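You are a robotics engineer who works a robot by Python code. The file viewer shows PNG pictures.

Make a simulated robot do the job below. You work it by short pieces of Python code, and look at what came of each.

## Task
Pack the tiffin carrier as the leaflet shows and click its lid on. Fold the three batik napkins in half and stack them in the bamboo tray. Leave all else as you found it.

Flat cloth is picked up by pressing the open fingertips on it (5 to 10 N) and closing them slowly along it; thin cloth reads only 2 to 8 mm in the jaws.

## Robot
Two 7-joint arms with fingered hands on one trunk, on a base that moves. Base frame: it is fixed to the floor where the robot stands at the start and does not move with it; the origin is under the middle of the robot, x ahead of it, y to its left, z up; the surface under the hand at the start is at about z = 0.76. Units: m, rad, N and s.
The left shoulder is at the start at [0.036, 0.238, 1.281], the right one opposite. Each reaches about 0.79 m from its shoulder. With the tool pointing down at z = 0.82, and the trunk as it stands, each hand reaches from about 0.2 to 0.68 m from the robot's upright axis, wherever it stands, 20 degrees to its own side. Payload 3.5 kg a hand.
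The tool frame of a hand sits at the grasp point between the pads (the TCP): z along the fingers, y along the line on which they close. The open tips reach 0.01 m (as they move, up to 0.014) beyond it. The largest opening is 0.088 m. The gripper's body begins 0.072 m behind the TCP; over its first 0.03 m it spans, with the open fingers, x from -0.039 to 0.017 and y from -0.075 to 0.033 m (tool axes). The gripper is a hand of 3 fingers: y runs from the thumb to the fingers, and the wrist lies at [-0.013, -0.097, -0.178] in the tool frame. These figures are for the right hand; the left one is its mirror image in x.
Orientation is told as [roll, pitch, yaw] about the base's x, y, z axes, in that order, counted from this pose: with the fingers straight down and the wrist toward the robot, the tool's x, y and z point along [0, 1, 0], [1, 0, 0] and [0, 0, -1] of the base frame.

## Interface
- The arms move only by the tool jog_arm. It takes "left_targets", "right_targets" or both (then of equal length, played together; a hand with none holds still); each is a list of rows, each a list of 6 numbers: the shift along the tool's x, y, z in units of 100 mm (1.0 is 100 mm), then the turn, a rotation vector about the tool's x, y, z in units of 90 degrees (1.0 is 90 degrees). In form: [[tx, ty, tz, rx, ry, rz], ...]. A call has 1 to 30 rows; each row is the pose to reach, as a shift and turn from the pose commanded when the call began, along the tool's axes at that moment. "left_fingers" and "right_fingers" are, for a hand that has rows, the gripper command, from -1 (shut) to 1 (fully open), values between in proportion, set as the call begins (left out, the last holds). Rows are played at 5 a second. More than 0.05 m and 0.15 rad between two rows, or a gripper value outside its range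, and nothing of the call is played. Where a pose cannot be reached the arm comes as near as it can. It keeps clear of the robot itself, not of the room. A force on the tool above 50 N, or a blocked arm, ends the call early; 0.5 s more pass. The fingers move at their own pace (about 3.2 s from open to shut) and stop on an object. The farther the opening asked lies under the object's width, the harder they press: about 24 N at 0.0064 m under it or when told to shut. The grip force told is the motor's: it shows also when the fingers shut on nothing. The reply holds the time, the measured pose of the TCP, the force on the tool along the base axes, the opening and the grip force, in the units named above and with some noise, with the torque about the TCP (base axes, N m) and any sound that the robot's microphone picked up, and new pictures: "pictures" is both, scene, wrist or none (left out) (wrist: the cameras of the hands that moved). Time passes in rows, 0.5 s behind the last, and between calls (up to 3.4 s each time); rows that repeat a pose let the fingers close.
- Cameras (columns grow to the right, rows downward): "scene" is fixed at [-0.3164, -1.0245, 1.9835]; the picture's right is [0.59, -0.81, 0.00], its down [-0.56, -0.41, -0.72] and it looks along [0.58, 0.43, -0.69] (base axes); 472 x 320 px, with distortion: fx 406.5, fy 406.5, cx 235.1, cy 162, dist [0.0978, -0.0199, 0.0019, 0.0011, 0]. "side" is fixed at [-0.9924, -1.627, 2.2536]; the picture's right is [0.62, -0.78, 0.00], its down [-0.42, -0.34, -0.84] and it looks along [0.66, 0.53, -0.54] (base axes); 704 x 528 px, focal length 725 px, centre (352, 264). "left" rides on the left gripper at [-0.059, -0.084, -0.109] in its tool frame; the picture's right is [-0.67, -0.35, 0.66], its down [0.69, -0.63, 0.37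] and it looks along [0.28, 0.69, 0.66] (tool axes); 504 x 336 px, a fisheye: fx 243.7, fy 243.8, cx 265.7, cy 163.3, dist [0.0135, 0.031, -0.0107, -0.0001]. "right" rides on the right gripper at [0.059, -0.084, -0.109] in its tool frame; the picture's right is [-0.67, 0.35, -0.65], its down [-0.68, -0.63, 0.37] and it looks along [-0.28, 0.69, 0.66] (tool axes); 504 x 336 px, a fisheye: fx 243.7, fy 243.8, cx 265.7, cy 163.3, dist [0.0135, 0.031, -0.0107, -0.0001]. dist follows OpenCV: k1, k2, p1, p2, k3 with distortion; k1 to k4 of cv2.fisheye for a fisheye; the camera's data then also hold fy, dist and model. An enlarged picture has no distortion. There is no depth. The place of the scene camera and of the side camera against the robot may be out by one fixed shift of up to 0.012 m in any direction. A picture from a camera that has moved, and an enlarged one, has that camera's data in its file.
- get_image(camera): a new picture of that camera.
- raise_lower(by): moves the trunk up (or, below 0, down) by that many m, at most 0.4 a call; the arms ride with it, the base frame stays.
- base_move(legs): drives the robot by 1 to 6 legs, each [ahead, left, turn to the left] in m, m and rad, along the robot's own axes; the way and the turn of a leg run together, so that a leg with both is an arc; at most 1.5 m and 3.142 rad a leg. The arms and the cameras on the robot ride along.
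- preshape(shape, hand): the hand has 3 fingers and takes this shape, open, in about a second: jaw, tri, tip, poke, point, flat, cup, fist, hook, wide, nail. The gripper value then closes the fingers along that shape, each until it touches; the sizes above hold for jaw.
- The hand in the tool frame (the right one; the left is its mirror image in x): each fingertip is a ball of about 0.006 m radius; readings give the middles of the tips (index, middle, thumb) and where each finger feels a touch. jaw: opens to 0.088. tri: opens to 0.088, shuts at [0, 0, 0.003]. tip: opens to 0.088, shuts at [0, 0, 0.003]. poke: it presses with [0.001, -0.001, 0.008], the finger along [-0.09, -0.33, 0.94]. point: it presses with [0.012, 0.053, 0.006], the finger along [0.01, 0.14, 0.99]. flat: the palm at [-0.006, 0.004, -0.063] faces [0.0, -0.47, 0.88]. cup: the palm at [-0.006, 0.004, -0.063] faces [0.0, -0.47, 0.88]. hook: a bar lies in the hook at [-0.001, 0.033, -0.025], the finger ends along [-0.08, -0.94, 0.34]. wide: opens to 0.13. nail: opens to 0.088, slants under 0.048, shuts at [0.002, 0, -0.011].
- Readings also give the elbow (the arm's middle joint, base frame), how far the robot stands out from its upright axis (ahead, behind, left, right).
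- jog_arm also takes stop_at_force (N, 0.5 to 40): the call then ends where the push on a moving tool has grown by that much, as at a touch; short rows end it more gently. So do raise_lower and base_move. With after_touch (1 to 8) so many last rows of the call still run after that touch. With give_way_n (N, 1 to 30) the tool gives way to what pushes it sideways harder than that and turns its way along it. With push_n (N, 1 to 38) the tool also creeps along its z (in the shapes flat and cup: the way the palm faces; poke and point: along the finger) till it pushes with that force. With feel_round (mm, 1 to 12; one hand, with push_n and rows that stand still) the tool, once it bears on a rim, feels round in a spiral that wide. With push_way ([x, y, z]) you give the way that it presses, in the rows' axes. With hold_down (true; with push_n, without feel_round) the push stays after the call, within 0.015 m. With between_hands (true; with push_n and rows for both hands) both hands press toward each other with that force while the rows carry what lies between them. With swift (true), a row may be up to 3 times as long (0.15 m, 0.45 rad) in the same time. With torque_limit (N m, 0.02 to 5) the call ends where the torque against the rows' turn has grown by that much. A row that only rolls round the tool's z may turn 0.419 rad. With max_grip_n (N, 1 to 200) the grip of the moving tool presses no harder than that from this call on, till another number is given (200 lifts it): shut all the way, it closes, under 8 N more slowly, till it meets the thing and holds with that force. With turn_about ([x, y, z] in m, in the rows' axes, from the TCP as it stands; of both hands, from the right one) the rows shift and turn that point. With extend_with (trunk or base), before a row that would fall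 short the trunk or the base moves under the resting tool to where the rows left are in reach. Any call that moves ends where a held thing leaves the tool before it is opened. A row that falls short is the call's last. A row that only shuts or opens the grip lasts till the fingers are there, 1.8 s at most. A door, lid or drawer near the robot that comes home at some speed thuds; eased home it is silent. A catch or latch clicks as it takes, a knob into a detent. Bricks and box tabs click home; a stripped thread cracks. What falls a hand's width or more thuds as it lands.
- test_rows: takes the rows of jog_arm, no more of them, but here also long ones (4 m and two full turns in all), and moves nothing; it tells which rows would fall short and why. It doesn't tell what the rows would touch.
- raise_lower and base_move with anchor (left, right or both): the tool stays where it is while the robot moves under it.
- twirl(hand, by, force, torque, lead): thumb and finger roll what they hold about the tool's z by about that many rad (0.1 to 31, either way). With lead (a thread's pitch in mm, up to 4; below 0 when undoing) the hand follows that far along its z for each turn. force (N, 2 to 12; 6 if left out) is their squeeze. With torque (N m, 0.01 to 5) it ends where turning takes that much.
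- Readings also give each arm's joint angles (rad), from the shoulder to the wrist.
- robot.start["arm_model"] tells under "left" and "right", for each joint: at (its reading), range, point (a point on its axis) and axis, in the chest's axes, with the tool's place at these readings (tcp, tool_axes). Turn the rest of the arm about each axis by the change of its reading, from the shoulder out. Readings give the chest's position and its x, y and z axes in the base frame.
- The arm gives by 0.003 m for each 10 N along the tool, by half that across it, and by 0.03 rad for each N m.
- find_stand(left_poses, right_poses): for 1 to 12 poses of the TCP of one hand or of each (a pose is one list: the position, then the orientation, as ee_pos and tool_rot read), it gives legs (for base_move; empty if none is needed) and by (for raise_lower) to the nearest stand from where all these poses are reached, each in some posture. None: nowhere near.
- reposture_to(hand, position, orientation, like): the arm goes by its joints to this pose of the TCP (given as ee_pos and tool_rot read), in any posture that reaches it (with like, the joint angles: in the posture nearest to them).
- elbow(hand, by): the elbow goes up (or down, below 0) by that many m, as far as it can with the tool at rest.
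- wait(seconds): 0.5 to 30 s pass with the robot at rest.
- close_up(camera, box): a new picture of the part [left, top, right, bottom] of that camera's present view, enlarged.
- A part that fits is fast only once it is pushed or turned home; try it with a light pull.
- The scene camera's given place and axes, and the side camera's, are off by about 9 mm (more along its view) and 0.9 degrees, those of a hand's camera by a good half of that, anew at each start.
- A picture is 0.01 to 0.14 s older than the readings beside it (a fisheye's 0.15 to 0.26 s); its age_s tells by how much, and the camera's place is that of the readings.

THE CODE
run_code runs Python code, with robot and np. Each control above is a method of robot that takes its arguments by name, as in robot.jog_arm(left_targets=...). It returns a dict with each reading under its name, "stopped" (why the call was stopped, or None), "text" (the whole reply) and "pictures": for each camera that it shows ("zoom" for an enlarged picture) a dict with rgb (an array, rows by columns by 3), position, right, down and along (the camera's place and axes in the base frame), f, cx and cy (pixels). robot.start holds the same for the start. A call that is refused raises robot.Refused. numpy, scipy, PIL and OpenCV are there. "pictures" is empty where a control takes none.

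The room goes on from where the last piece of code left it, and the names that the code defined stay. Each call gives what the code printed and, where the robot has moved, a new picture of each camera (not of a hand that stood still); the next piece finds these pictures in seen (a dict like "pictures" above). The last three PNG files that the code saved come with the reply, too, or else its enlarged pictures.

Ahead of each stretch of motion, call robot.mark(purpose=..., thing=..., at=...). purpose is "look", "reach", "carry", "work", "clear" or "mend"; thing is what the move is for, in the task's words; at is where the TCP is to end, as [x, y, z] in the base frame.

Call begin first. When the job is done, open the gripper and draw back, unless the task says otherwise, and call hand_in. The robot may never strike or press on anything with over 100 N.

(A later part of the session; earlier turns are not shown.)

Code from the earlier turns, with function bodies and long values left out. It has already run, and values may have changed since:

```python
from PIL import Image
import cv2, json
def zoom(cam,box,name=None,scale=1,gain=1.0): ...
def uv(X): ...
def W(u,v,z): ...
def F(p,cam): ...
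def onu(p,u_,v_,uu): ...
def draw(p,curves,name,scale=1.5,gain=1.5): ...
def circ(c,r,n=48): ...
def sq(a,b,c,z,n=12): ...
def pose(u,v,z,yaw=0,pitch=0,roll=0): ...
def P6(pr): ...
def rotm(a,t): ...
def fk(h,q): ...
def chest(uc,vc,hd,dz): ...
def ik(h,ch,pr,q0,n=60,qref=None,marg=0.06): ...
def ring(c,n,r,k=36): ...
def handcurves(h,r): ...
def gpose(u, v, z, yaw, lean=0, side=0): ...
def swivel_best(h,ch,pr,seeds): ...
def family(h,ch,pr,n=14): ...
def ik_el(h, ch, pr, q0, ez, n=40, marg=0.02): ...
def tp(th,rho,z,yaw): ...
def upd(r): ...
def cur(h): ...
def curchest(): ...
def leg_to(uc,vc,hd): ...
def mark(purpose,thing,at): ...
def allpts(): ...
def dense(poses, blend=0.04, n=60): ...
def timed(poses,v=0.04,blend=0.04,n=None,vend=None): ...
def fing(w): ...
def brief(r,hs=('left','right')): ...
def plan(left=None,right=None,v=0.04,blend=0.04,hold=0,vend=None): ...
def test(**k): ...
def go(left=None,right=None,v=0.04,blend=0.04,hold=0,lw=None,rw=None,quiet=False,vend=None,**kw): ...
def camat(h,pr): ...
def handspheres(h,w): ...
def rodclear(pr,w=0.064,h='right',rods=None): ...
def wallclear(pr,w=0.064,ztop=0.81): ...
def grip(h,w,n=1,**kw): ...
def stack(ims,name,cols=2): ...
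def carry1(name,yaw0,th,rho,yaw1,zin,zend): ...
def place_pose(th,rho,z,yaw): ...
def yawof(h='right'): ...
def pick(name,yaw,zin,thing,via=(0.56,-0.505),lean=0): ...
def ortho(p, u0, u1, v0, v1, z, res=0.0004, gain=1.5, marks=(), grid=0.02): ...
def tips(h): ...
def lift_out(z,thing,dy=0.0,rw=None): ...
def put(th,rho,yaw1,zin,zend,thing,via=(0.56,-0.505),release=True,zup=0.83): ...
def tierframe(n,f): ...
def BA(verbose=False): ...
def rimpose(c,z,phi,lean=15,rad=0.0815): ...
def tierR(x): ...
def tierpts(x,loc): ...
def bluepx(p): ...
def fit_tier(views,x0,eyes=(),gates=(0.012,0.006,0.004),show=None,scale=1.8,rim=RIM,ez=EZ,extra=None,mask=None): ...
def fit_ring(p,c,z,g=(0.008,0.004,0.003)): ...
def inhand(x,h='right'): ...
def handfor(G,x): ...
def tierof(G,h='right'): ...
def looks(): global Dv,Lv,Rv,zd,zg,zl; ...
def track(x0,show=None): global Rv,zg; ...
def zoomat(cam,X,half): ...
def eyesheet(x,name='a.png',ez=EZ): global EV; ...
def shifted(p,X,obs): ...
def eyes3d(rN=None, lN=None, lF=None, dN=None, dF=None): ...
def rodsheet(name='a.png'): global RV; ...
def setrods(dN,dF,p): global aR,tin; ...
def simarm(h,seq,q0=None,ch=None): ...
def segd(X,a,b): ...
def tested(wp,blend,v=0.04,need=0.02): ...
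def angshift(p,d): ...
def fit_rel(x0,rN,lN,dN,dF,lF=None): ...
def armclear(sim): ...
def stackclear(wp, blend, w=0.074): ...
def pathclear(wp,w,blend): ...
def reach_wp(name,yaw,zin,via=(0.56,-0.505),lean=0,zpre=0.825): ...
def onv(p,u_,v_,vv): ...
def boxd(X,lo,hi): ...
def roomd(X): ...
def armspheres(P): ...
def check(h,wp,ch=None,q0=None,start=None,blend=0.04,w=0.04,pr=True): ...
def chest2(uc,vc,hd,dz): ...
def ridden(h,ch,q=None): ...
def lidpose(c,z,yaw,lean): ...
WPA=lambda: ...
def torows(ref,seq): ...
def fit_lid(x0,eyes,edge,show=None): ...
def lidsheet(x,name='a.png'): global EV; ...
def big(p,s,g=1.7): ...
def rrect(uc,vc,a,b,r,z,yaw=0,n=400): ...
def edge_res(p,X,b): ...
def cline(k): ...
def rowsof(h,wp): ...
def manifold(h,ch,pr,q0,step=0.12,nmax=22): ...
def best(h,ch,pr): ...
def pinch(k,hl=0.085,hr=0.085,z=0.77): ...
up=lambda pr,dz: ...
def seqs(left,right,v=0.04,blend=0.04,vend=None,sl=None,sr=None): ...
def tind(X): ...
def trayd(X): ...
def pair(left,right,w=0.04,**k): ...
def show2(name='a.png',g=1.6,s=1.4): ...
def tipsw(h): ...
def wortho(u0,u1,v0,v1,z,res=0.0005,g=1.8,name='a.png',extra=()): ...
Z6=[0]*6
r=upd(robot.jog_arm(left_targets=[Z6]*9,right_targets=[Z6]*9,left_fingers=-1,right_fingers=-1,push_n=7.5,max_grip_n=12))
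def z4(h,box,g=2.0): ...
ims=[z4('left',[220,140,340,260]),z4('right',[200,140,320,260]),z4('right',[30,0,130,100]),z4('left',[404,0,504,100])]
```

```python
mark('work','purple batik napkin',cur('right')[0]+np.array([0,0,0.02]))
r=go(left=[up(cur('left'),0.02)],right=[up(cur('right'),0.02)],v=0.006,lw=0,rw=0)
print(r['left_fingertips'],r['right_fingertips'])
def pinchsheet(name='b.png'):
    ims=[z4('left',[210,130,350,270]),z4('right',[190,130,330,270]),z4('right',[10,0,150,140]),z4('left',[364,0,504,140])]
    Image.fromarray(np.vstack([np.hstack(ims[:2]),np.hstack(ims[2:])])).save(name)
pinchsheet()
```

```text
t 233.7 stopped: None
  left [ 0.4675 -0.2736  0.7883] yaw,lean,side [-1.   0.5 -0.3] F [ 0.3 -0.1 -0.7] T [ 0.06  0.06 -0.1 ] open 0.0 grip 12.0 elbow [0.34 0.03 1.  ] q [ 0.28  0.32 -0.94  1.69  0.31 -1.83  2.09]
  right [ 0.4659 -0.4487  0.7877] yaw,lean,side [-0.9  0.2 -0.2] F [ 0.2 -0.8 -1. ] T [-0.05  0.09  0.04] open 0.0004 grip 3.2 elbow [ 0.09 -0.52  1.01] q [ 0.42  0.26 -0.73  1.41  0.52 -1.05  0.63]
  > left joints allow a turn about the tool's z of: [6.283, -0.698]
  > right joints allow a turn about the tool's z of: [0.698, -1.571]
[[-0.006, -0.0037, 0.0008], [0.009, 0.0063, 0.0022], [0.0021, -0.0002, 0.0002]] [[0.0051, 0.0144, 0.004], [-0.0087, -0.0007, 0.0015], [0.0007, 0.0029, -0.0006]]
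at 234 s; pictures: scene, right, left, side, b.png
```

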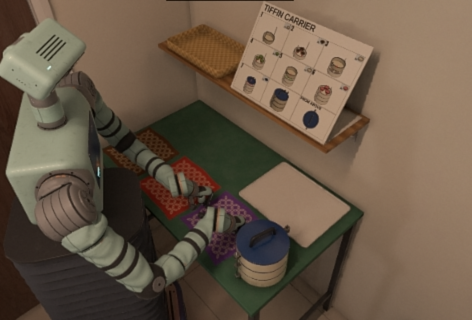

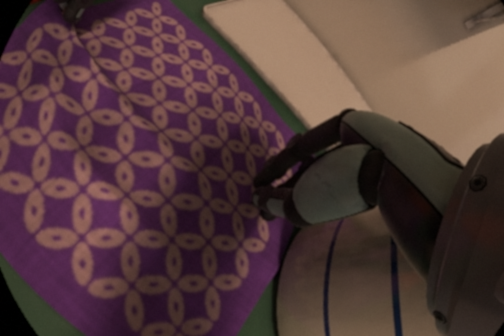

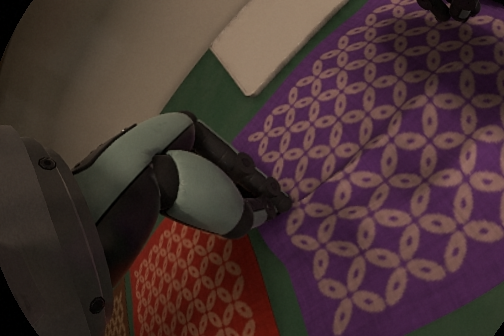

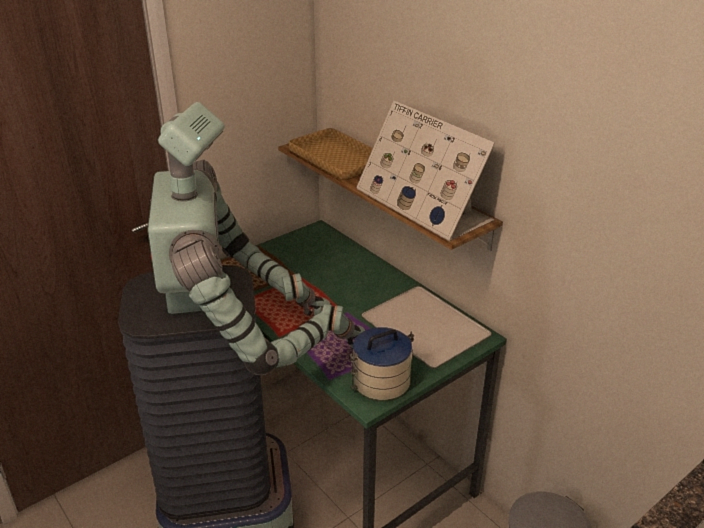

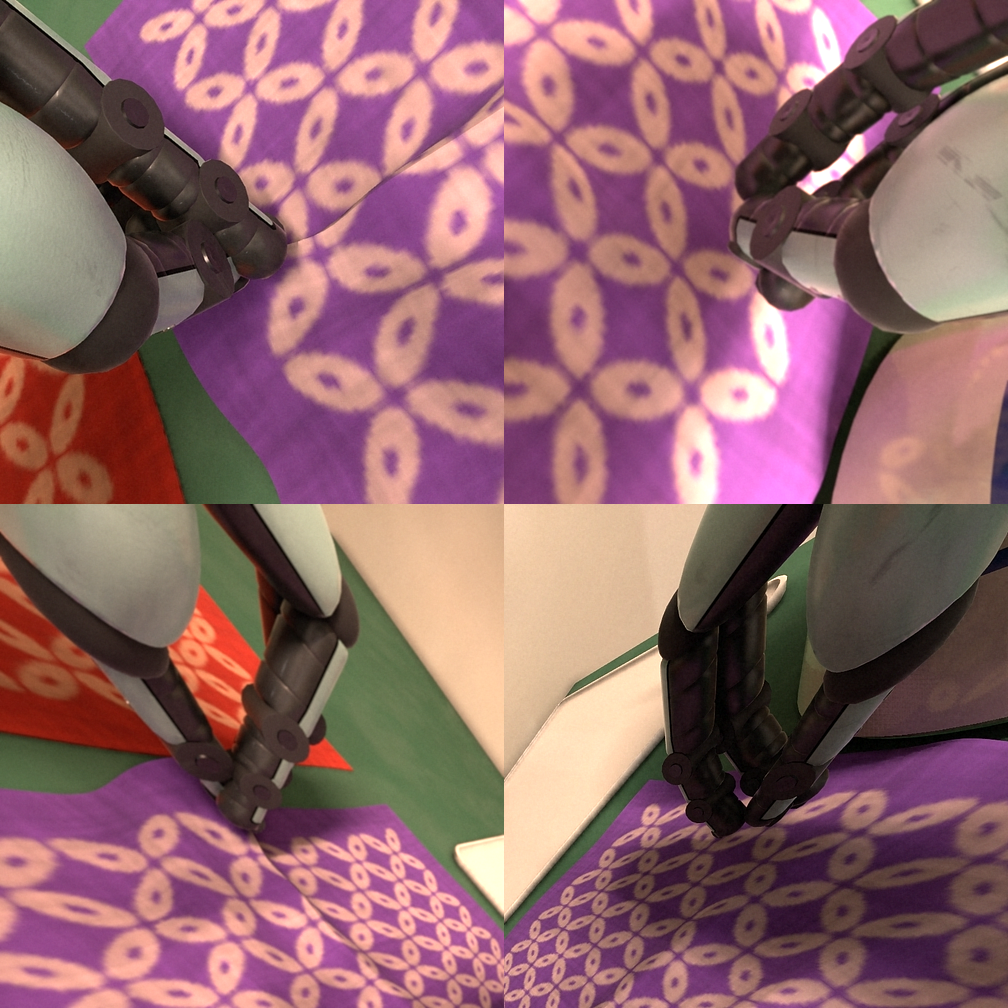

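```python
def heightmap(u0,u1,v0,v1,zs,res=0.001,cams=None,win=15):
    ps=cams or [F(robot.get_image(camera=h)['pictures'][h],h) for h in ('left','right')]
    best=None
    for z in zs:
        A=[ortho(p,u0,u1,v0,v1,z,res,1.0,grid=0).astype(np.float32) for p in ps]
        m=(A[0].sum(2)>0)&(A[1].sum(2)>0)
        g=[np.log(a[...,1]+3) for a in A]; bl=lambda x:cv2.GaussianBlur(x,(0,0),win/3)
        g=[x-bl(x) for x in g]; c=bl(g[0]*g[1])/np.sqrt(bl(g[0]**2)*bl(g[1]**2)+1e-6); c[~m]=-1
        if best is None: best=c; zz=np.full(c.shape,z)
        else: k=c>best; best[k]=c[k]; zz[k]=z
    return zz,best
zz,cc=heightmap(0.36,0.60,-0.50,-0.24,np.arange(0.755,0.795,0.001))
np.set_printoptions(linewidth=220)
print('v   ',np.round(-0.24-np.arange(10,260,15)*0.001,3))
for i in range(10,240,10): print('%.2f'%(0.60-i*0.001),' '.join('%5.0f'%((zz[i,j]-0.761)*1000) if cc[i,j]>0.75 else '    .' for j in range(10,260,15)))
wortho(0.30,0.62,-0.56,-0.21,0.761)
z1=zoom('side',[295,305,375,385],'b.png',gain=1.8)
```

```text
v    [-0.25  -0.265 -0.28  -0.295 -0.31  -0.325 -0.34  -0.355 -0.37  -0.385 -0.4   -0.415 -0.43  -0.445 -0.46  -0.475 -0.49 ]
0.59     .     .     .     .     .     9    21     .     .    21     9     9     .     .     .     .     .
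0.58     .     .     .     .     .    12    27    27     .    27    15    15     .     .     .     .     .
0.57     .     .     .     .     .    16    32    33    33    33    21    20     .     .     .     .     .
0.56     .     .     .     .     .    22    25    24    26    27    27     .     .     .     .     .     .
0.55     .     .     .     .     .    28    31    31    34    33    33     .     .     .     .     .     .
0.54     .     .     .     .     .    34    34    34     .     .     .     .     .     .     .     .     .
0.53     .     .     .     .     .     .     .     .     .     .     .    -4     .     .     .     .     .
0.52     .     .     .     .     .     .     .     .     .     .     .     .     .     .     .     .     .
0.51     .     .     .     .     .     .     .     .     .     .     .     .     .     .     .     .     .
0.50     .     .     .     .     .     .     .     .     .     .     .     .     .     .     .     .     .
0.49     .     .     .     .     .     .    -1     .     .     .     .    -3     .     .     .     .     .
0.48     .     .     .     .     .     .     .     .     .     .     .     .     .     .     .     .     .
0.47     .     .     .     .     .     .     .     .     .     .     .     .     .     .     .    -6     .
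0.46     .     .     .     3     .     .     .     .     .     .     .     .     .     .     .     .     .
0.45     .     .     9     .     .     .     .    -2    -1     0    -3     1     .     .     .     .     .
0.44     .     .     .     .     .     .     .     0     .    -1     .     .     .     .     .     .     .
0.43     .     .     .     .     .     .     .     .    -2     .    -1     .     .     .     .     .     .
0.42     .     .     .     .     .     5     .     .     .     .     .     .     .     .     .     .     .
0.41     .     .     .     .     .     1     .     1     .     .     .     .     .     .     .     .     .
0.40     .     .     .     .     .     .    -3    -1     .     .     .     .     .     .     .     .     .
0.39     .     .     .     .     .     .     .     .     .     .     .     .     .     .     .     .     .
0.38     .     .     .     .     .     .     .     .     .     .     .     .     .     .     .     .     .
0.37     .     .     .     .     .     .     .     .     .     .     .     .     .     .     .     .     .
at 234 s; pictures: a.png, b.png
```

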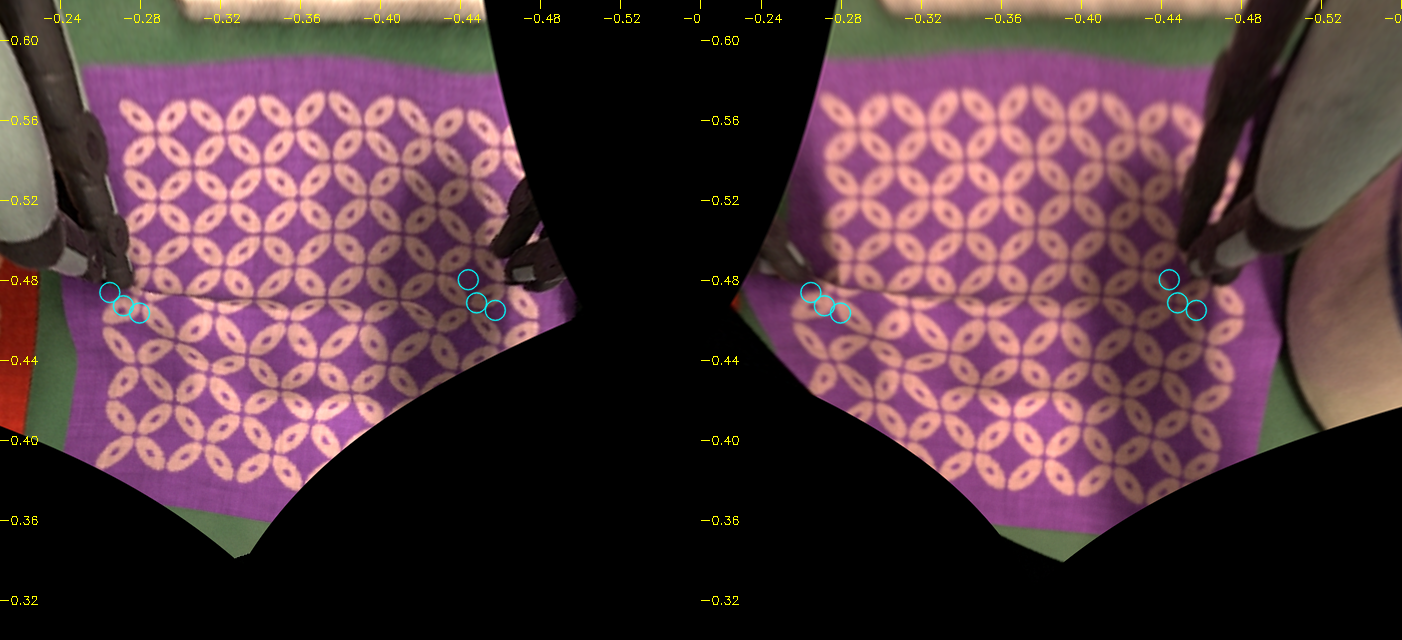

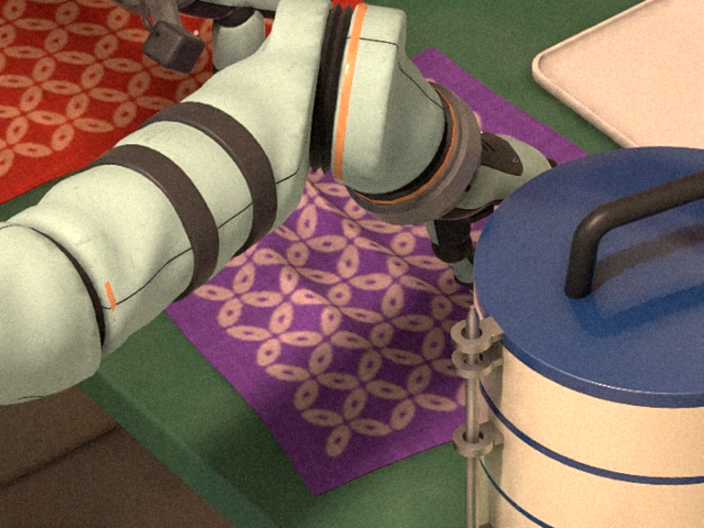

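```python
pa=F(zoom('left',[215,60,491,336]),'left'); pb=F(zoom('right',[40,40,330,330]),'right')
Image.fromarray(np.hstack([ortho(p,0.34,0.60,-0.52,-0.23,0.761,0.0004,2.0,grid=0.04) for p in (pa,pb)])).save('a.png')
pc=F(zoom('left',[230,170,396,336]),'left')
Image.fromarray(big(pc,2,2.2)).save('b.png')
```

```text
at 234 s; pictures: a.png, b.png
```

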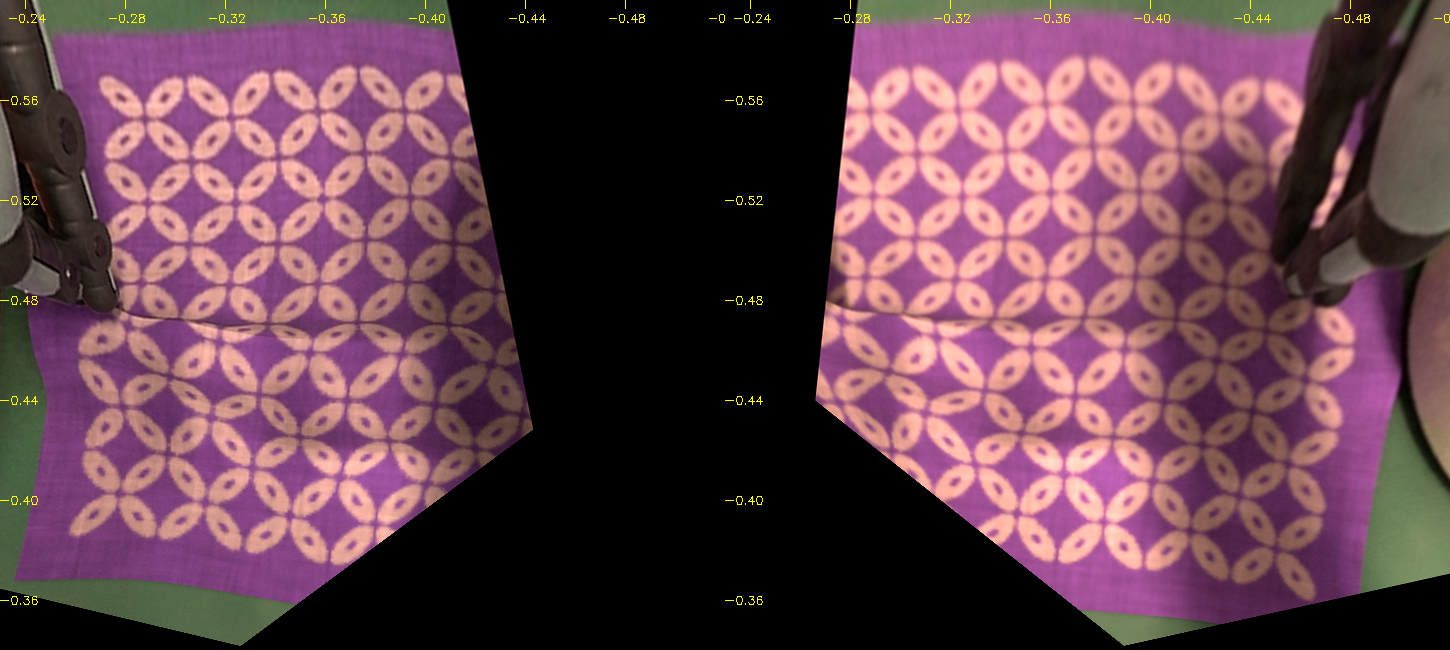

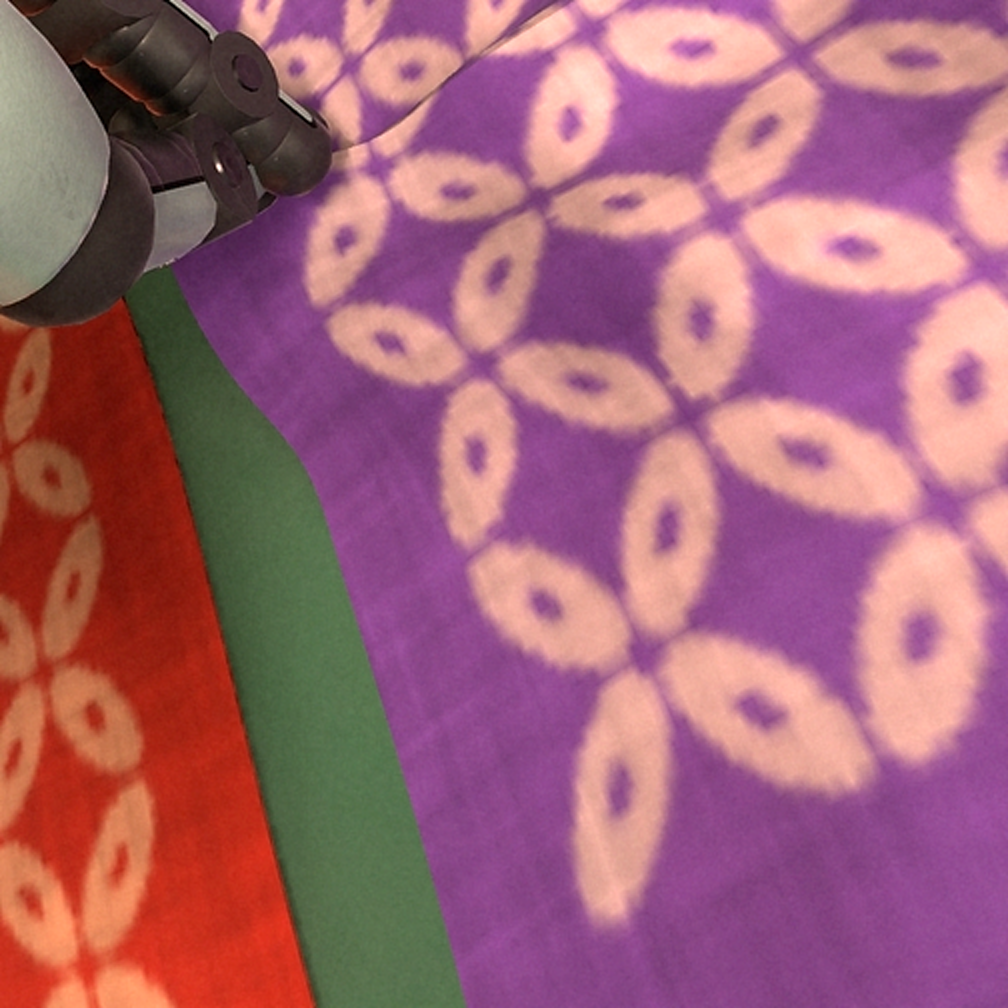

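```python
T=cur('left')[0]+np.array([0,0,-0.005])
pa=zoomat('left',[T],32); pb=zoomat('right',[T],26); pc=zoomat('scene',[T],14); pd=zoomat('side',[T],16)
ims=[]
for p in (pa,pb,pc,pd):
    im=big(p,1,2.6); o=np.zeros((528,704,3),np.uint8); o[:im.shape[0],:im.shape[1]]=im; ims.append(o)
stack(ims,'a.png')
r=robot.wait(seconds=0.5) if False else None
print(tipsw('left'))
```

```text
[[ 0.4637 -0.2795  0.7875]
 [ 0.474  -0.2647  0.7861]
 [ 0.4673 -0.2715  0.7881]]
at 234 s; pictures: a.png
```

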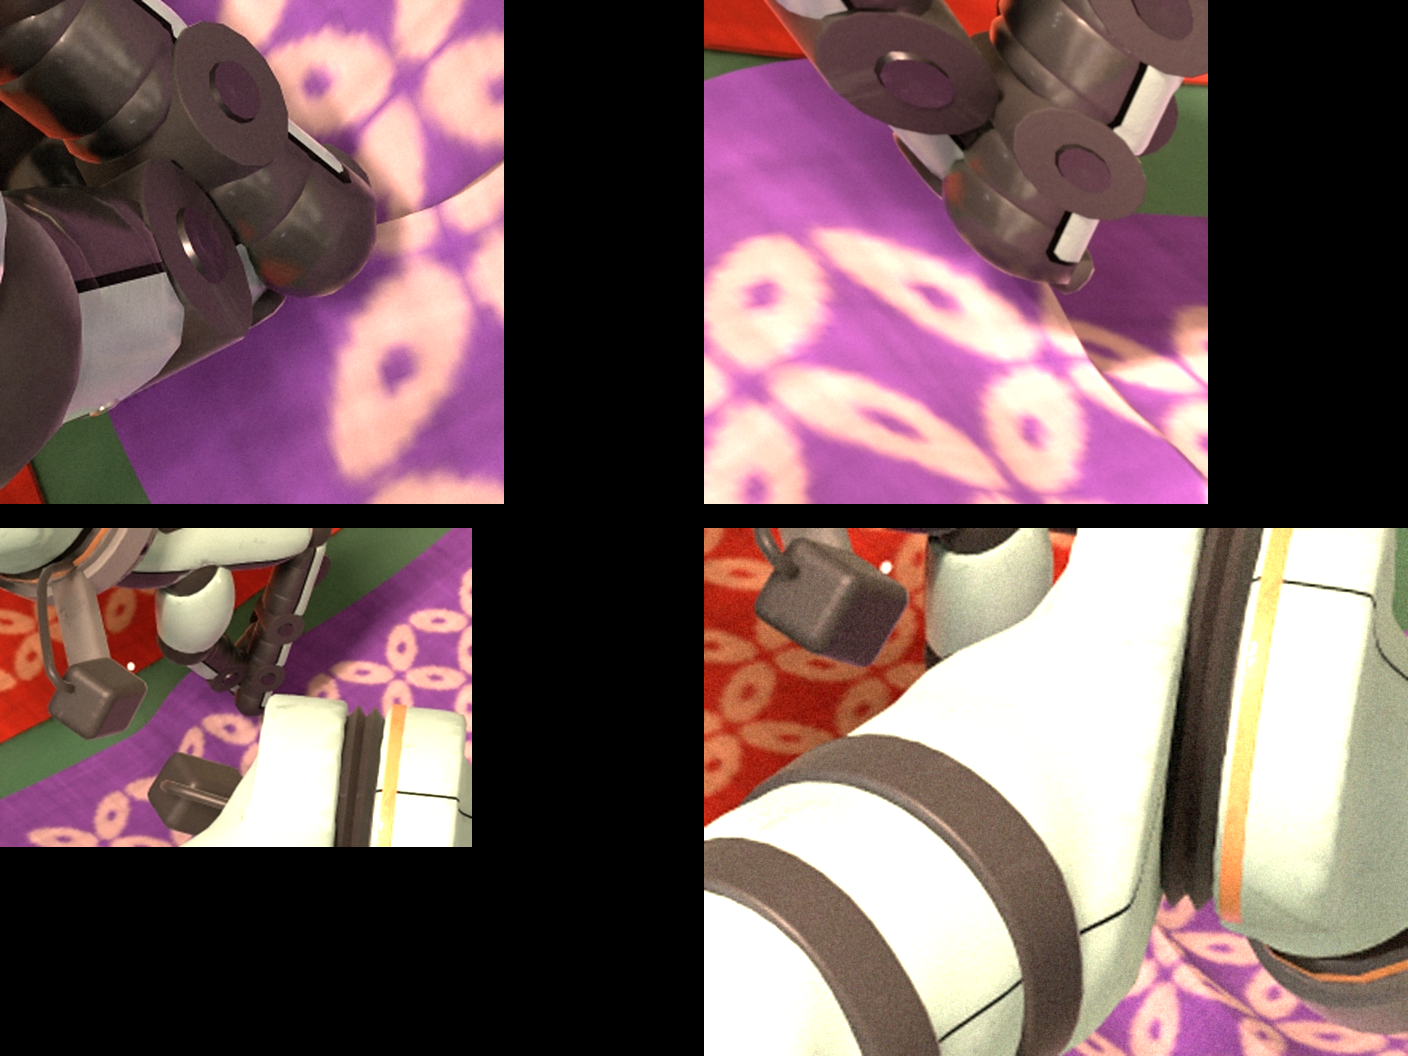

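```python
NL=gpose(0.400,-0.260,0.772,-3); NR=gpose(0.377,-0.458,0.772,-5)
wl=[up(cur('left'),0.006),gpose(0.43,-0.266,0.796,-2),up(NL,0.012),NL]; wr=[gpose(0.42,-0.452,0.793,-3),up(NR,0.012),NR]
ql=check('left',wl,blend=0.01)[0]; qr=check('right',wr,blend=0.01)[0]; pair(wl,wr,blend=0.01)
test(left=wl,right=wr,blend=0.01)
for yw,sd,ln in ((0,0,0),(-10,0,0),(-15,0,0),(-20,0,0),(-10,-5,0),(-10,5,0),(-15,0,15)):
    FL=gpose(0.575,-0.272,0.775,0,ln); FR=gpose(0.572,-0.475,0.775,yw,ln,sd)
    al=[gpose(0.41,-0.255,0.85,-2),gpose(0.47,-0.255,0.885,0),gpose(0.55,-0.262,0.84,0,ln),FL]
    ar=[gpose(0.39,-0.455,0.85,-6),gpose(0.465,-0.455,0.885,yw*0.7,0,sd*0.7),gpose(0.548,-0.464,0.84,yw,ln,sd),FR]
    print(yw,sd,ln); pair(al,ar,w=0.02,sl=NL,sr=NR,v=0.015); check('right',ar,q0=qr,start=NR)
check('left',al,q0=ql,start=NL)
```

```text
left arm {} hand {'table': 0.002} err 0.0002 margin 0.70(j2) |q6|min 1.85 q [ 0.17  0.3  -1.05  1.75  0.22 -1.87  2.16] elbow [0.3  0.04 0.98]
right arm {'tiffin': 0.026} hand {'table': 0.002, 'tiffin': 0.001} err 0.0001 margin 0.68(j2) |q6|min 1.05 q [ 0.16  0.39 -0.71  1.67  0.41 -1.06  0.71] elbow [ 0.   -0.52  0.99]
7 rows; min gap hands,tiffin,tray [0.018 0.019 0.518] at rows [0 0 0]
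7 rows; every row is in reach
left fingertips at the last pose, as now bent (base frame): [[0.332, -0.342, 0.77], [0.347, -0.331, 0.769], [0.338, -0.336, 0.771]]
right fingertips at the last pose, as now bent (base frame): [[0.287, -0.525, 0.769], [0.27, -0.534, 0.77], [0.276, -0.526, 0.772]]
0 0 0
23 rows; min gap hands,tiffin,tray [ 0.037 -0.007  0.398] at rows [ 4 21 15]
right arm {'tiffin': -0.012} hand {'table': 0.005, 'tiffin': -0.019} err 0.0001 margin 0.44(j2) |q6|min 0.65 q [ 0.84  0.04 -0.71  0.57  0.73 -0.65  0.24] elbow [ 0.22 -0.48  1.08]
-10 0 0
23 rows; min gap hands,tiffin,tray [0.029 0.    0.398] at rows [16 21 15]
right arm {'tiffin': -0.009} hand {'table': 0.005, 'tiffin': -0.011} err 0.0001 margin 0.42(j2) |q6|min 0.71 q [ 0.81  0.01 -0.69  0.62  0.48 -0.71  0.6 ] elbow [ 0.21 -0.47  1.07]
-15 0 0
23 rows; min gap hands,tiffin,tray [0.024 0.004 0.398] at rows [16 21 15]
right arm {'tiffin': -0.006} hand {'table': 0.005, 'tiffin': -0.01} err 0.0001 margin 0.40(j2) |q6|min 0.75 q [ 0.81 -0.   -0.68  0.62  0.38 -0.75  0.76] elbow [ 0.21 -0.47  1.07]
-20 0 0
23 rows; min gap hands,tiffin,tray [0.02  0.009 0.398] at rows [14 21 15]
right arm {'tiffin': -0.001} hand {'table': 0.005, 'tiffin': -0.005} err 0.0001 margin 0.38(j2) |q6|min 0.79 q [ 0.81 -0.02 -0.67  0.61  0.3  -0.79  0.9 ] elbow [ 0.21 -0.46  1.07]
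-10 -5 0
23 rows; min gap hands,tiffin,tray [0.02  0.01  0.398] at rows [17 22 15]
right arm {'tiffin': -0.001} hand {'table': 0.005, 'tiffin': -0.004} err 0.0001 margin 0.39(j2) |q6|min 0.76 q [ 0.82 -0.01 -0.73  0.61  0.37 -0.76  0.7 ] elbow [ 0.22 -0.47  1.07]
-10 5 0
23 rows; min gap hands,tiffin,tray [ 0.037 -0.01   0.398] at rows [ 5 21 15]
right arm {'tiffin': -0.014} hand {'table': 0.004, 'tiffin': -0.021} err 0.0001 margin 0.43(j2) |q6|min 0.67 q [ 0.81  0.03 -0.66  0.61  0.61 -0.67  0.48] elbow [ 0.21 -0.48  1.07]
-15 0 15
23 rows; min gap hands,tiffin,tray [0.018 0.002 0.427] at rows [18 22 11]
right arm {'tiffin': -0.015} hand {'table': -0.001, 'tiffin': -0.01} err 0.0001 margin 0.44(j2) |q6|min 0.56 q [ 0.63  0.04 -0.68  0.81 -0.12 -0.56  1.03] elbow [ 0.17 -0.47  1.04]
left arm {} hand {'table': -0.001} err 0.0001 margin 0.50(j4) |q6|min 1.57 q [ 0.46  0.36 -1.01  1.37  0.09 -1.57  2.16] elbow [0.39 0.01 1.02]
at 234 s; pictures: scene, side
```

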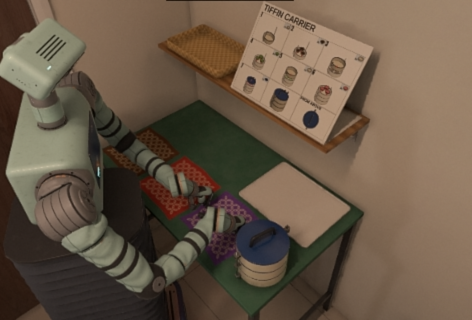

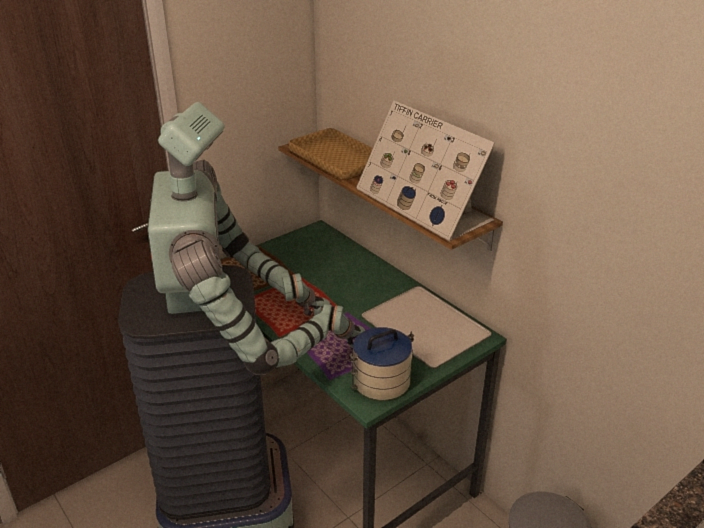

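```python
ps=zoomat('scene',[W(0.38,-0.37,0.761)],45); pd=zoomat('side',[W(0.38,-0.37,0.761)],50)
mk=[(0.368,-0.236,0.003),(0.338,-0.481,0.003)]
Image.fromarray(np.hstack([ortho(p,0.29,0.50,-0.53,-0.21,0.761,0.00045,1.8,mk,grid=0.04) for p in (ps,pd)])).save('a.png')
```

```text
at 234 s; pictures: a.png
```

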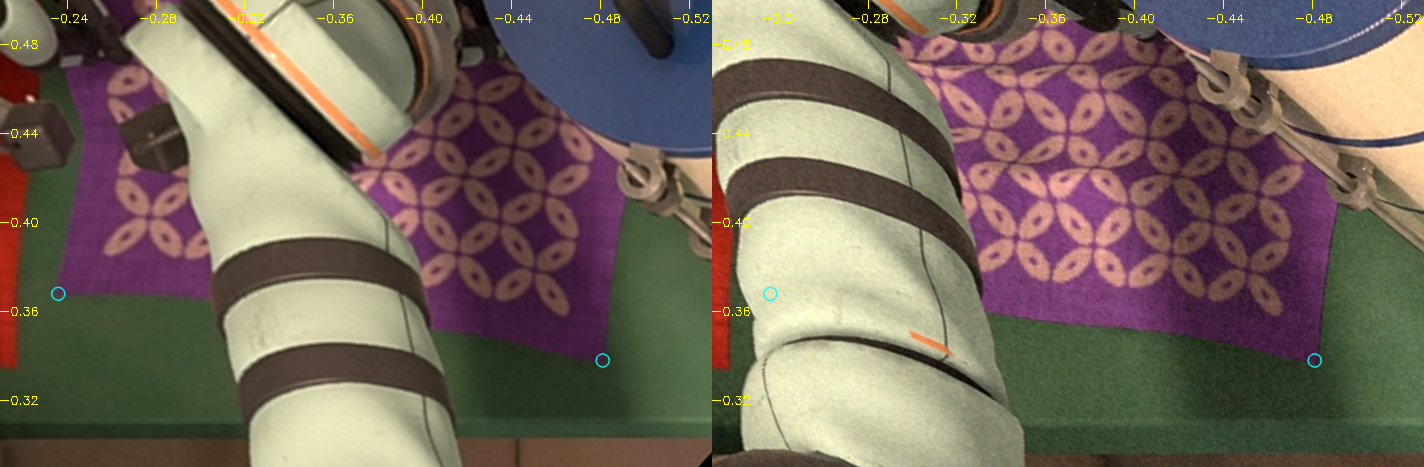

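```python
NL=gpose(0.393,-0.260,0.7725,-3); NR=gpose(0.370,-0.450,0.7715,-6)
pl=cur('left'); pr_=cur('right')
mark('mend','purple batik napkin',NR[0])
# the left lets go first (cloth drops back), then both go to the corners
A,B=seqs([gpose(0.44,-0.268,0.797,-2),up(NL,0.014),NL],[gpose(0.42,-0.450,0.793,-3),up(NR,0.014),NR],v=0.02,blend=0.012,vend=0.004)
A=[pl]*3+A; B=[pr_]*3+B
print(len(A))
r=upd(robot.jog_arm(left_targets=torows(pl,A),right_targets=torows(pr_,B),left_fingers=fing(0.034),right_fingers=fing(0.034))); brief(r)
wortho(0.30,0.62,-0.56,-0.21,0.761)
print(tipsw('left'),tipsw('right'))
```

```text
12
t 237.6 stopped: None
  left [ 0.3933 -0.2602  0.7721] yaw,lean,side [-2.8  0.2 -0.1] F [ 0.5  1.2 -0.6] T [-0.07  0.09 -0.11] open 0.0316 grip 0.1 elbow [0.3  0.04 0.98] q [ 0.16  0.31 -1.06  1.76  0.21 -1.89  2.18]
  right [ 0.3697 -0.4504  0.7711] yaw,lean,side [-5.8  0.1  0.1] F [0.2 1.  0.4] T [-0.37  0.11  0.02] open 0.0335 grip 0.0 elbow [-0.01 -0.51  0.99] q [ 0.13  0.37 -0.71  1.7   0.38 -1.08  0.73]
  > left joints allow a turn about the tool's z of: [5.061, -0.698]
  > right joints allow a turn about the tool's z of: [0.873, -5.585]
[[ 0.416  -0.2666  0.768 ]
 [ 0.4175 -0.2511  0.7689]
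 [ 0.3697 -0.2592  0.7693]] [[ 0.3933 -0.4477  0.7681]
 [ 0.39   -0.4614  0.766 ]
 [ 0.3466 -0.4476  0.7687]]
at 238 s; pictures: scene, right, left, side, a.png
```

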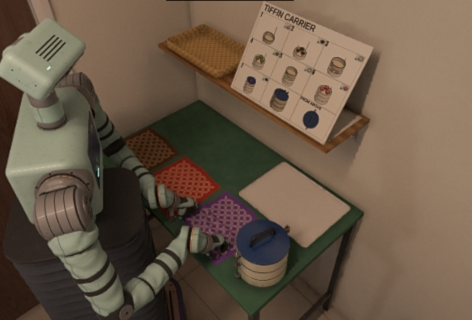

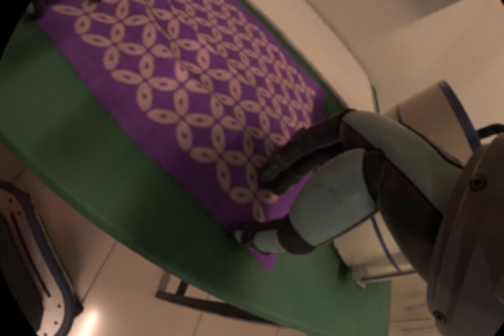

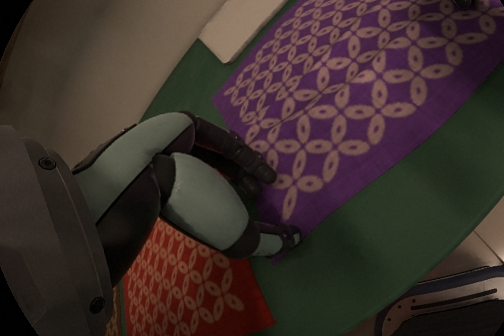

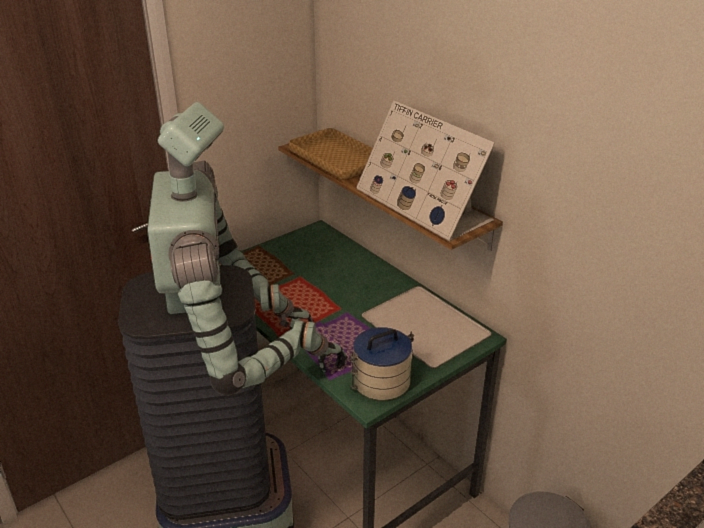

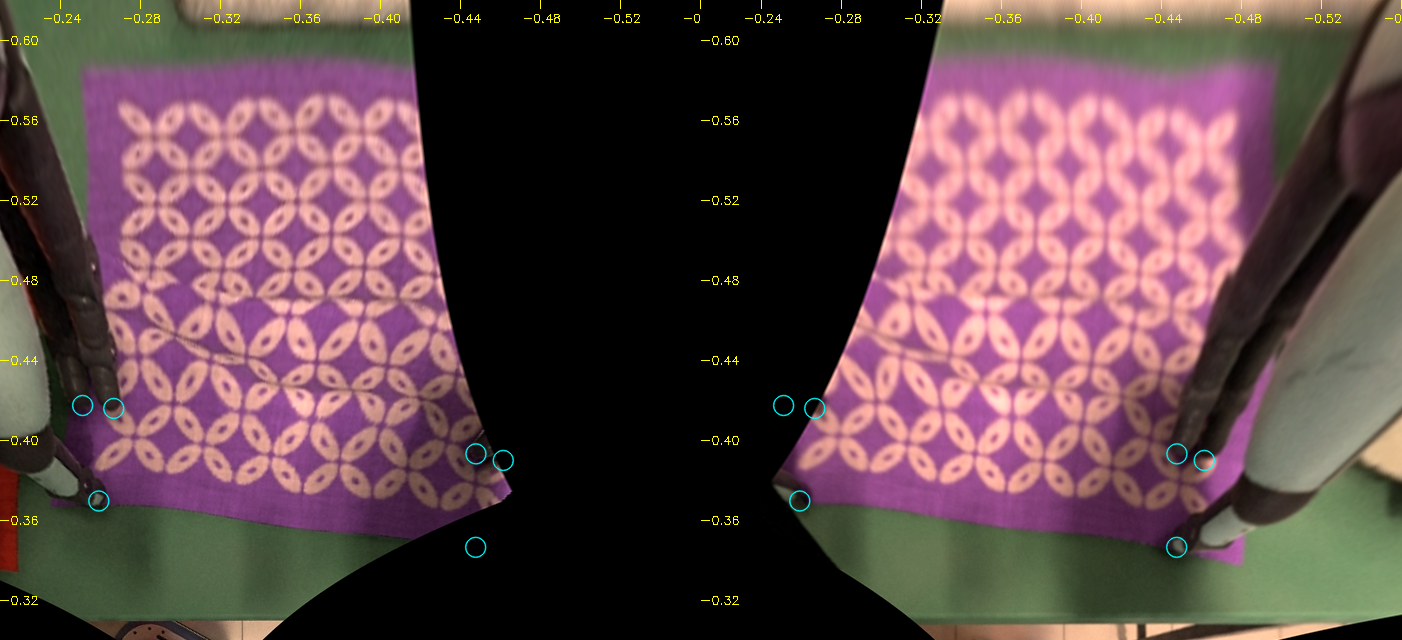

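```python
mark('work','purple batik napkin',W(0.373,-0.450,0.769))
r=upd(robot.jog_arm(left_targets=[[0,0.02,0,0,0,0]]*5,right_targets=[[0,0.035,0,0,0,0]]*5,push_n=9)); brief(r)
```

```text
t 239.1 stopped: None
  left [ 0.3945 -0.2606  0.7698] yaw,lean,side [-2.8 -0.  -0.3] F [-1.   1.4  7.2] T [-0.12  0.2   0.04] open 0.0357 grip 0.1 elbow [0.3  0.04 0.98] q [ 0.17  0.31 -1.06  1.75  0.22 -1.87  2.18]
  right [ 0.3724 -0.4493  0.7694] yaw,lean,side [-5.8 -0.   0.2] F [-1.  -0.   8.8] T [0.03 0.24 0.04] open 0.0358 grip 0.1 elbow [-0.   -0.51  0.99] q [ 0.14  0.36 -0.71  1.68  0.38 -1.08  0.72]
  > left_mean force: [-0.51, 1.31, 8.38]
  > right_mean force: [-1.19, -0.21, 8.82]
  > left joints allow a turn about the tool's z of: [5.061, -0.698]
  > right joints allow a turn about the tool's z of: [0.873, -4.887]
at 239 s; pictures: scene, left, side
```

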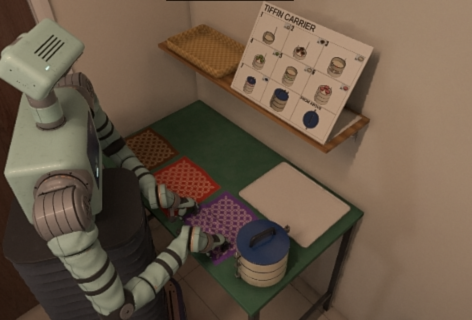

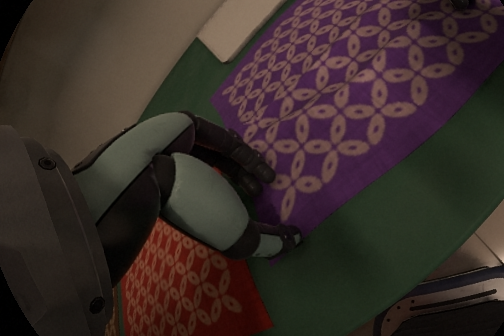

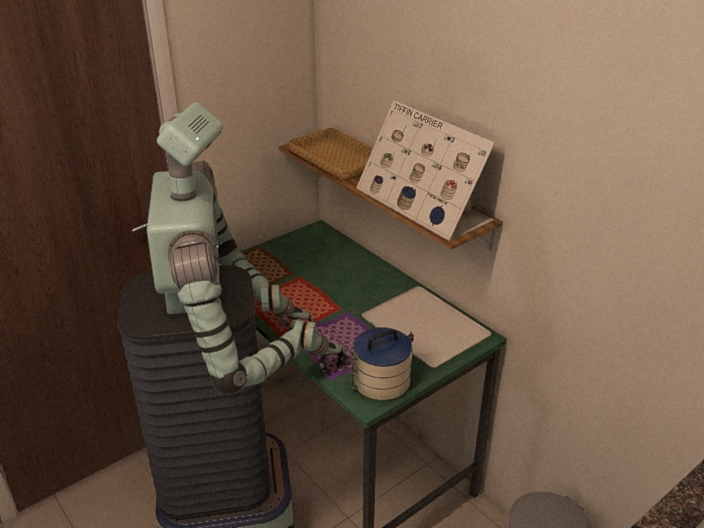

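```python
r=upd(robot.jog_arm(left_targets=[Z6]*2,right_targets=[Z6]*2,left_fingers=-1,right_fingers=-1,push_n=9,max_grip_n=15)); brief(r)
print(r['left_fingertips'],r['right_fingertips'])
wortho(0.30,0.62,-0.56,-0.21,0.761)
pinchsheet()
```

```text
t 242.0 stopped: stopped in row 1 (left hand): the held thing left the tool; the commanded pose is now the measured one
  left [ 0.397  -0.2611  0.7698] yaw,lean,side [-2.8  0.4 -0.4] F [1.4 1.2 4.4] T [-0.17  0.03 -0.05] open 0.0 grip 0.1 elbow [0.3  0.04 0.98] q [ 0.17  0.31 -1.06  1.75  0.2  -1.86  2.18]
  right [ 0.3734 -0.4485  0.7682] yaw,lean,side [-5.8  0.1  0.1] F [ 1.8 -0.7  1.6] T [-0.01  0.35  0.08] open 0.001 grip 15.0 elbow [-0.   -0.51  0.99] q [ 0.14  0.36 -0.71  1.68  0.37 -1.07  0.73]
  > left joints allow a turn about the tool's z of: [5.061, -0.698]
  > right joints allow a turn about the tool's z of: [0.873, -4.887]
  > stopped in row 1 (left hand): the held thing left the tool; the commanded pose is now the measured one
[[-0.0053, 0.0037, 0.0033], [0.0087, -0.0006, 0.0032], [-0.0002, -0.0054, 0.0016]] [[0.0051, -0.0052, 0.0009], [-0.0086, 0.0031, 0.0014], [-0.0023, -0.0079, 0.0003]]
at 242 s; pictures: scene, right, left, side, a.png, b.png
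```

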